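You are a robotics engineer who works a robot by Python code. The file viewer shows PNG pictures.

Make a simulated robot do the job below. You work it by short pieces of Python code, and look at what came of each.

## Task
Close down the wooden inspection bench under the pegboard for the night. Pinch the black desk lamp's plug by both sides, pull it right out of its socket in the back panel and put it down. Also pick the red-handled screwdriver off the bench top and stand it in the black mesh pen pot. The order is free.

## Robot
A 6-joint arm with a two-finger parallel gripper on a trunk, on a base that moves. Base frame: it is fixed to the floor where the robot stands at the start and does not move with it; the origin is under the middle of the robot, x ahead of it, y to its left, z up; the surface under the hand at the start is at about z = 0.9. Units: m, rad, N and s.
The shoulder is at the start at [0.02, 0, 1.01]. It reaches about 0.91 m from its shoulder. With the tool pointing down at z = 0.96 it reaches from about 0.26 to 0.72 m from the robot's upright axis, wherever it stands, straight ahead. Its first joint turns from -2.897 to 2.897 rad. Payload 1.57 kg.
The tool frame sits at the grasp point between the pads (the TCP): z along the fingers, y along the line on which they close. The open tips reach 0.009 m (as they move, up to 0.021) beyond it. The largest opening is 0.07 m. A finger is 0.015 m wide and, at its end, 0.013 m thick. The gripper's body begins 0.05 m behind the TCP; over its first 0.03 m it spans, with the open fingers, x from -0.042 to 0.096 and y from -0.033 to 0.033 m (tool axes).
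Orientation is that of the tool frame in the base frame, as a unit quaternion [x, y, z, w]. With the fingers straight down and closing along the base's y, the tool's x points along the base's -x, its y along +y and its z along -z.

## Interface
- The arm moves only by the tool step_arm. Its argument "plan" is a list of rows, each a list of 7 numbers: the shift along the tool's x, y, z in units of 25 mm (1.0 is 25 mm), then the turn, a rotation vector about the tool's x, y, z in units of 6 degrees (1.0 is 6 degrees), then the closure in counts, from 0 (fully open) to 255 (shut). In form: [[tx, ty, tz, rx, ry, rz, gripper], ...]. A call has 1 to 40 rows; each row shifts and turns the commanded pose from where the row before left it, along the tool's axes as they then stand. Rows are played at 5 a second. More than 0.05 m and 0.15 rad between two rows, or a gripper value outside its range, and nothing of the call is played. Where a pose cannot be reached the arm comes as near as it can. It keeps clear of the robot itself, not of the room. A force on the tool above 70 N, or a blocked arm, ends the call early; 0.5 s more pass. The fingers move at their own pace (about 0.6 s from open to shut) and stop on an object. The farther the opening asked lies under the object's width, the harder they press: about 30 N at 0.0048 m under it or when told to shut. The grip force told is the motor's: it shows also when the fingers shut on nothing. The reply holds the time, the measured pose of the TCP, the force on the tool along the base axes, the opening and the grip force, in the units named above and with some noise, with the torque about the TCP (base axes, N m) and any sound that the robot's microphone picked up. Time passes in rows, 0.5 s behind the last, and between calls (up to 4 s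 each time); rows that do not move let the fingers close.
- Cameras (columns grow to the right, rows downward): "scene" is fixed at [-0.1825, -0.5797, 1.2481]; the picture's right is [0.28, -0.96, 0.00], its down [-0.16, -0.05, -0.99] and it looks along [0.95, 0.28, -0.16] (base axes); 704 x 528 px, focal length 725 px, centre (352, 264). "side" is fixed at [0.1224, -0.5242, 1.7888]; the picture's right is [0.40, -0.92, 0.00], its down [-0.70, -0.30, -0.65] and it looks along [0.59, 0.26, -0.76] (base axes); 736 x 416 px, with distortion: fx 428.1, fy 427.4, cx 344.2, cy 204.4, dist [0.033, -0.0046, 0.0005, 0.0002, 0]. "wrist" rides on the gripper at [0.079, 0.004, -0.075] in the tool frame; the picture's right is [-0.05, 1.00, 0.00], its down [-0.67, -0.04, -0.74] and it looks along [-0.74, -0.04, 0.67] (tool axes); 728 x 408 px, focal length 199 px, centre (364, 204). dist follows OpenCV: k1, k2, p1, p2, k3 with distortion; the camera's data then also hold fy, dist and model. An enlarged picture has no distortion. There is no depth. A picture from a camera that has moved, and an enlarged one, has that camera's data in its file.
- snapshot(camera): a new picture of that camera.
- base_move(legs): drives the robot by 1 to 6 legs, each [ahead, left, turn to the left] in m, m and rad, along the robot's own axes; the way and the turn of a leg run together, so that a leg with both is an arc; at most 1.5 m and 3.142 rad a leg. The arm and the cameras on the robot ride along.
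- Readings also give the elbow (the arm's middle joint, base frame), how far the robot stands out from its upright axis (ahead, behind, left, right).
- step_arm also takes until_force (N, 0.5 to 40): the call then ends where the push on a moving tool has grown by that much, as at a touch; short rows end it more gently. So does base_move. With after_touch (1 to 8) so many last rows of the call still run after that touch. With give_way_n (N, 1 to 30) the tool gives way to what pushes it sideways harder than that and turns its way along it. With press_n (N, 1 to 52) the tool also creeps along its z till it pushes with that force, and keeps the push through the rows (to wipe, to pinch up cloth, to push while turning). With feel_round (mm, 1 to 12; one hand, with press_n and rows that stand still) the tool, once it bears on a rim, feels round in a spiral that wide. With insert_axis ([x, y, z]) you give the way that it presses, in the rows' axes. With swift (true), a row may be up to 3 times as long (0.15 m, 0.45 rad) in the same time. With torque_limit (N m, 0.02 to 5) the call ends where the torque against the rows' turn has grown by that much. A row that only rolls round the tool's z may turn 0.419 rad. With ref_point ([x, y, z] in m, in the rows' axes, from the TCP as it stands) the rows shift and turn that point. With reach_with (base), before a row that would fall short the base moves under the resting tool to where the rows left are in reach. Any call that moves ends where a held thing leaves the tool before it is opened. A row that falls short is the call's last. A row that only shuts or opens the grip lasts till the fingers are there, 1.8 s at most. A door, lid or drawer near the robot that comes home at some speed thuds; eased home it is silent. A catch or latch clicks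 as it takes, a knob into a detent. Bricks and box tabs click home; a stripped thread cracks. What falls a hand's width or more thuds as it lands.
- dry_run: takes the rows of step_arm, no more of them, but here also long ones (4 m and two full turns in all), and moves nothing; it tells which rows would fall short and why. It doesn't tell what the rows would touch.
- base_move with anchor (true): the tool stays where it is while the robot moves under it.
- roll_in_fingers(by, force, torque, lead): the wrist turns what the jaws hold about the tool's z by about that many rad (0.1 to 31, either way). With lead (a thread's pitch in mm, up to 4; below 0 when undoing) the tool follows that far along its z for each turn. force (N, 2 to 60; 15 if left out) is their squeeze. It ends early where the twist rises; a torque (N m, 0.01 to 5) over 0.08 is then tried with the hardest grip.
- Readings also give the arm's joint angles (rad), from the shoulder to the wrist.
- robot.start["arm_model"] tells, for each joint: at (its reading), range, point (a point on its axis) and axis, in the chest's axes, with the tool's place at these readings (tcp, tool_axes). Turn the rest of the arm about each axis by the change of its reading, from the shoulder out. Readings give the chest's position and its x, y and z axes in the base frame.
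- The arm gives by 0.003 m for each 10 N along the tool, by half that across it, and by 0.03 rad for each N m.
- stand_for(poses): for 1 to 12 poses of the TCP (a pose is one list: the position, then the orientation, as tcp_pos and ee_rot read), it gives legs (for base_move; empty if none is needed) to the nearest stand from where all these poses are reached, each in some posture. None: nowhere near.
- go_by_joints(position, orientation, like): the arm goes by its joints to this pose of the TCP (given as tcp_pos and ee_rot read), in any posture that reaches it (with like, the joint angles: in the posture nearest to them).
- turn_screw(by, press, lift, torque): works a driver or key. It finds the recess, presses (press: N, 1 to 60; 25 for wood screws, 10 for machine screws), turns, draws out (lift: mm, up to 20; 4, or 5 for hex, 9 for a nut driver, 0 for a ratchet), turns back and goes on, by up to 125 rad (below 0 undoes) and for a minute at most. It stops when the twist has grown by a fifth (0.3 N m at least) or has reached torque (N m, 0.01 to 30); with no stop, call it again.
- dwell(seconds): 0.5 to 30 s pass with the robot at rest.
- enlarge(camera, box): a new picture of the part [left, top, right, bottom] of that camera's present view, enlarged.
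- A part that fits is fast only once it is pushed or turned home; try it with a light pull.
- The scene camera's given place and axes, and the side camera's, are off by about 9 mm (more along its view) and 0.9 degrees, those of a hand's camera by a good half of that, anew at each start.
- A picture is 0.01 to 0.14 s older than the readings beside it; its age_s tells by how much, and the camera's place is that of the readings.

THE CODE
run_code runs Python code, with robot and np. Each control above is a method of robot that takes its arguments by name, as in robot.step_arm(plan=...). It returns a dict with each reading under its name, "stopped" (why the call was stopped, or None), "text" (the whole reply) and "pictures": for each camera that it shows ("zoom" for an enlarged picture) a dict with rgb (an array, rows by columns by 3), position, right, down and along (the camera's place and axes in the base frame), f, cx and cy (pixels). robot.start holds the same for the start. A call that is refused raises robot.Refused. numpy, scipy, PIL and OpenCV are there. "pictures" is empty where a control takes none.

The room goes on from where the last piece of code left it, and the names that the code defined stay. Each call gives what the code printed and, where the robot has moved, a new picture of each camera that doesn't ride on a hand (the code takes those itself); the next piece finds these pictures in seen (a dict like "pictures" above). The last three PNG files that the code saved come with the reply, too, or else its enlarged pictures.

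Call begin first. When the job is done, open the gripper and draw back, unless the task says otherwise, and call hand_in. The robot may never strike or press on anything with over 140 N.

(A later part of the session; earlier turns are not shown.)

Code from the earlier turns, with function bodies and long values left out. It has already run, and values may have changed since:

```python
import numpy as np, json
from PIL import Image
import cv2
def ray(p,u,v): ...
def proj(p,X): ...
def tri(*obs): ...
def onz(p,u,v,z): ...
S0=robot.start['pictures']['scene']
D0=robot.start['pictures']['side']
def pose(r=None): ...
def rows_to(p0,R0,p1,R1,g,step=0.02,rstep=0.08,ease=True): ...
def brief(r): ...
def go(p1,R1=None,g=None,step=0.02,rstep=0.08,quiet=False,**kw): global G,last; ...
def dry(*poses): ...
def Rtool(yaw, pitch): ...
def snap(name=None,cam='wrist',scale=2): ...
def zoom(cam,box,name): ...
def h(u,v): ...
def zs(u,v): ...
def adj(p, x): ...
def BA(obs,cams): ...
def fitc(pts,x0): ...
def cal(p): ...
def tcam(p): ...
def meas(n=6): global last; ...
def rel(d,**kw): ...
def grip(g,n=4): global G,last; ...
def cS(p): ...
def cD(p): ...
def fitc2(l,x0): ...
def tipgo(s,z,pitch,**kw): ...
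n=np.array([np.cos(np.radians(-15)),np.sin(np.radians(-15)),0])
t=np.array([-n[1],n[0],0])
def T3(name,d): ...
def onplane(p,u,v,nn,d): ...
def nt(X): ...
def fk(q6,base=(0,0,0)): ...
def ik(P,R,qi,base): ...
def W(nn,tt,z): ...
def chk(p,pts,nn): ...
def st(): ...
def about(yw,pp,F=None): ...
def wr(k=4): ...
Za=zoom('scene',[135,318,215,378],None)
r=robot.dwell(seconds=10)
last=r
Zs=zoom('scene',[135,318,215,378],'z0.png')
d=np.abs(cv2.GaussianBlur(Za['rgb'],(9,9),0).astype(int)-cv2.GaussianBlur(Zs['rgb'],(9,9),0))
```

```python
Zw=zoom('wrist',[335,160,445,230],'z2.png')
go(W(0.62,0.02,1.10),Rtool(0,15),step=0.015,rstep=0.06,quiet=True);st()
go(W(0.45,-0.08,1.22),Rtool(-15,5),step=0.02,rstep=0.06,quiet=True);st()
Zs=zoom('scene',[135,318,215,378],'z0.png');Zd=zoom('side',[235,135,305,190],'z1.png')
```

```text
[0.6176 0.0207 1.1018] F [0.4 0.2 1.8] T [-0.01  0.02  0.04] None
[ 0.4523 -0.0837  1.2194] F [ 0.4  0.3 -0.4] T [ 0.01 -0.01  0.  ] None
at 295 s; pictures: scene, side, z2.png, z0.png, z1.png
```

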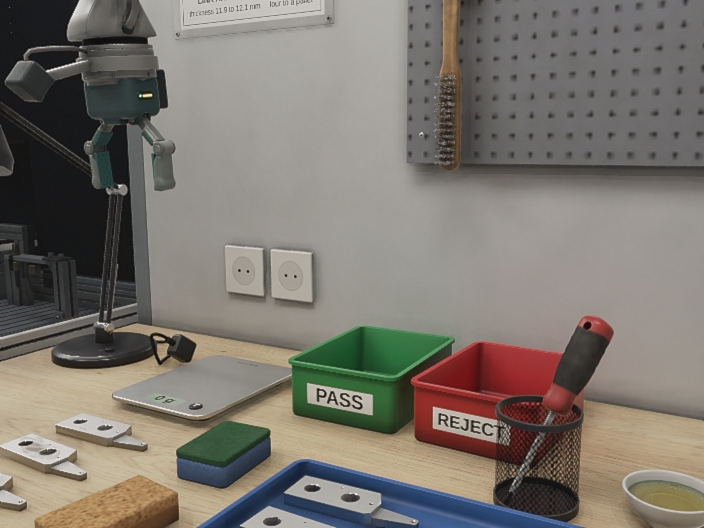

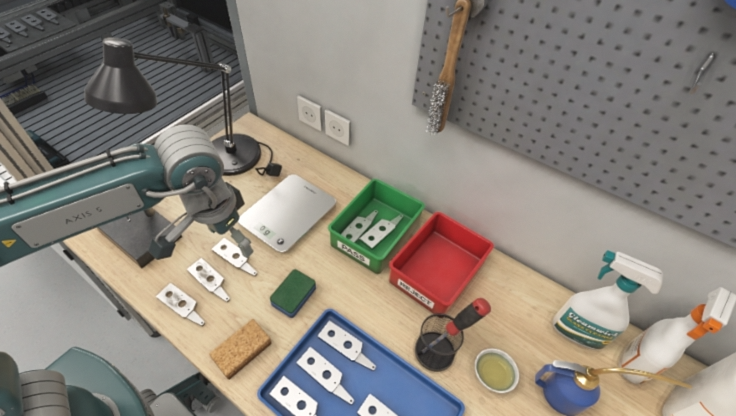

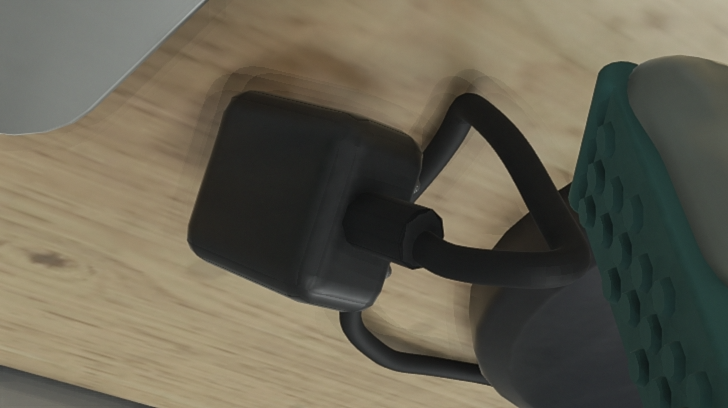

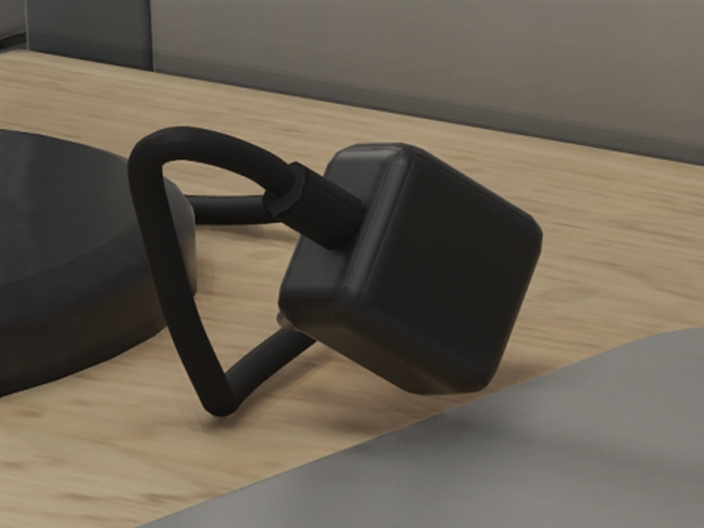

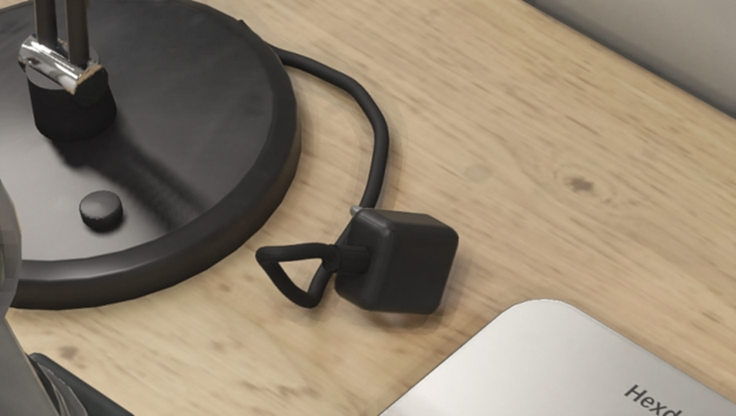

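```python
a,b,w=cS(Zs),cD(Zd),cal(Zw)
K={}
for k,(u,v,x) in dict(A=((412,153),(392,232),(303,293)),B=((536,232),(454,235),(194,241)),C=((484,383),(434,307),(238,101)),D=((355,298),(375,303),(335,145)),fold=((222,402),(311,299),(467,105))).items():
    X,e=tri((a,*u),(b,*v),(w,*x));K[k]=X;print(k,nt(X),e,nt(tri((a,*u),(b,*v))[0]))
print('knot',nt(tri((b,580,185),(w,47,259))[0]))
nrm=np.cross(K['B']-K['A']+K['C']-K['D'],K['D']-K['A']+K['C']-K['B']);nrm/=np.linalg.norm(nrm)
if nrm@t<0:nrm=-nrm
print('pin axis',nt(nrm),'front corner',nt(K['C']+nrm*0.022))
print('lowest front corner by ray',[nt(onz(a,412,392,z)) for z in (0.904,0.907,0.91)],[nt(onz(w,x,y,0.907)) for x,y in [(250,92),(300,100)]])
im=Zs['rgb'][300:480,300:600].astype(float);Image.fromarray(np.clip((im/255)**0.6*255,0,255).astype('uint8')).resize((1200,720),Image.BICUBIC).save('z0.png')
```

```text
A [0.7863 0.1955 0.9565] [0.0014, 0.001, 0.0019] [0.7861 0.195  0.9556]
B [0.813  0.192  0.9355] [0.0012, 0.0012, 0.0008] [0.8128 0.192  0.935 ]
C [0.7966 0.1906 0.9113] [0.0011, 0.0011, 0.0008] [0.7961 0.1899 0.9113]
D [0.771  0.1931 0.9339] [0.0012, 0.0014, 0.0025] [0.7697 0.1927 0.9333]
fold [0.7733 0.2325 0.9075] [0.0013, 0.0015, 0.0009] [0.7726 0.2319 0.9075]
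knot [0.8805 0.1948 0.9083]
pin axis [ 0.0313  0.9944 -0.1006] front corner [0.7973 0.2125 0.9091]
lowest front corner by ray [array([0.8032, 0.2133, 0.904 ]), array([0.796 , 0.2064, 0.907 ]), array([0.7889, 0.1993, 0.91  ])] [array([0.7982, 0.195 , 0.907 ]), array([0.7941, 0.2049, 0.907 ])]
at 295 s; pictures: z0.png
```

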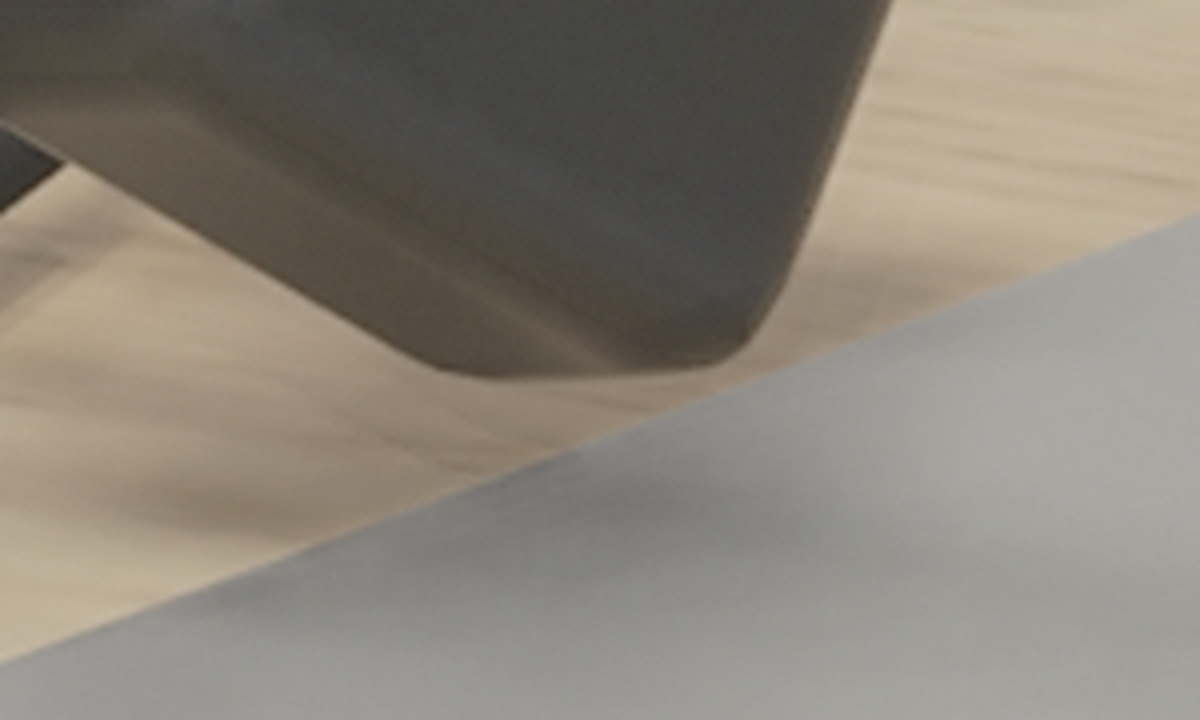

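```python
go(W(0.40,-0.13,1.31),Rtool(-15,0),g=0,step=0.02);
r=robot.dwell(seconds=5);last=r
for c,p0 in (('scene',S0),('side',D0)):
    p1=robot.snapshot(camera=c)['pictures'][c]
    d=np.abs(cv2.GaussianBlur(p1['rgb'],(3,3),0).astype(int)-cv2.GaussianBlur(p0['rgb'],(3,3),0)).max(2)
    Image.fromarray(np.clip(d*3,0,255).astype('uint8')).save(f'd_{c}.png')
Zs=zoom('scene',[40,215,660,528],'z0.png')
```

```text
{'stopped': None, 'time_s': 297.4, 'tcp_pos': [0.3532, -0.2285, 1.3111], 'ee_rot': [0.129, 0.992, 0.001, -0.002], 'force': [0.3, 0.1, -0.2], 'torque': [0.01, 0.02, 0.01], 'width': 0.0679, 'gripper_force': 0.0, 'joint angles': [0.515, -0.002, 0.0, 1.307, 0.0, 1.84, -0.52]}
  > joints allow a turn about the tool's z of: [3.491, -2.443]
at 302 s; pictures: scene, side, d_scene.png, d_side.png, z0.png
```

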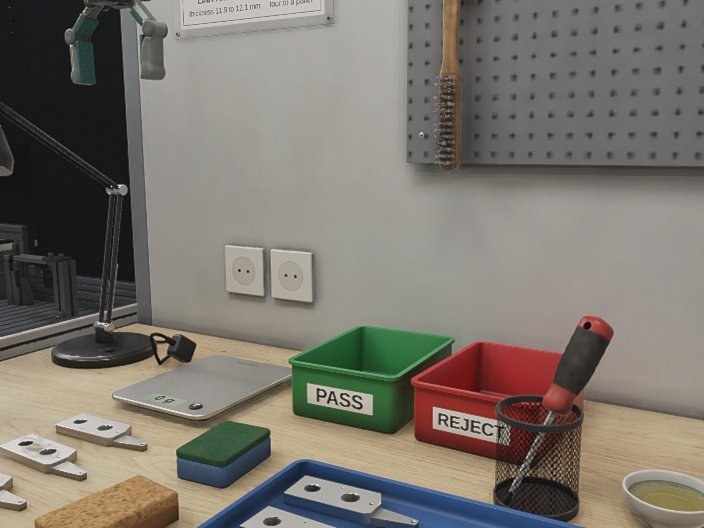

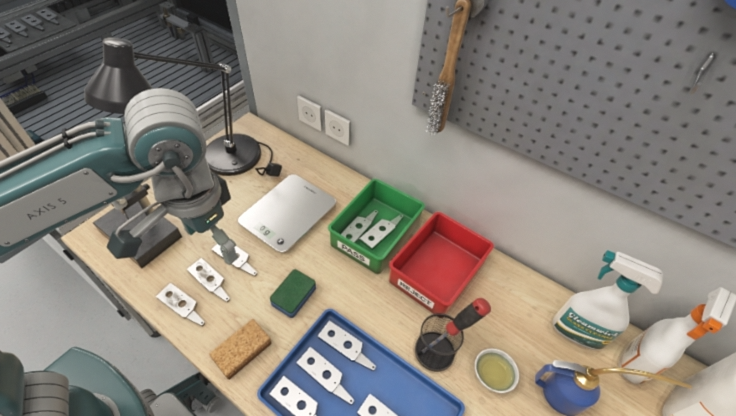

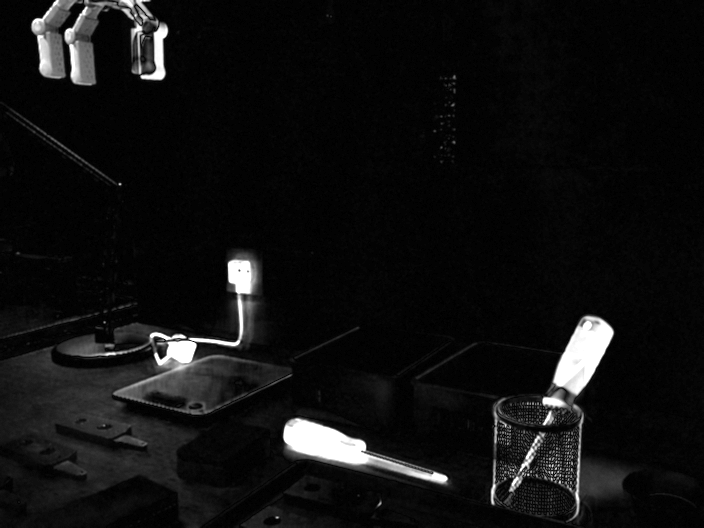

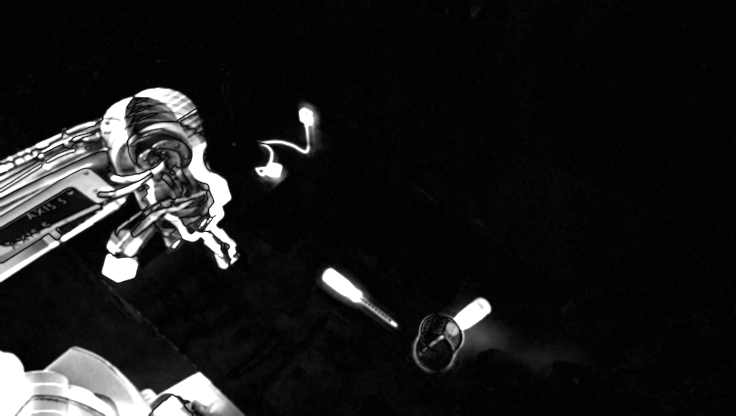

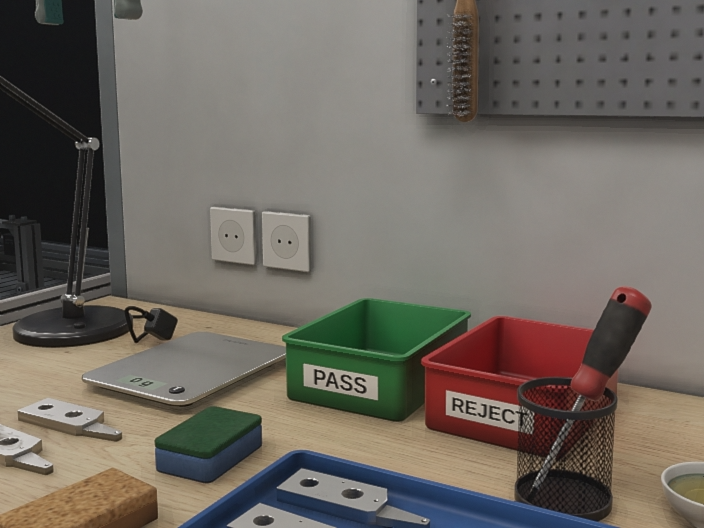

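Request:
hand_in()

```text
Handed in.
```

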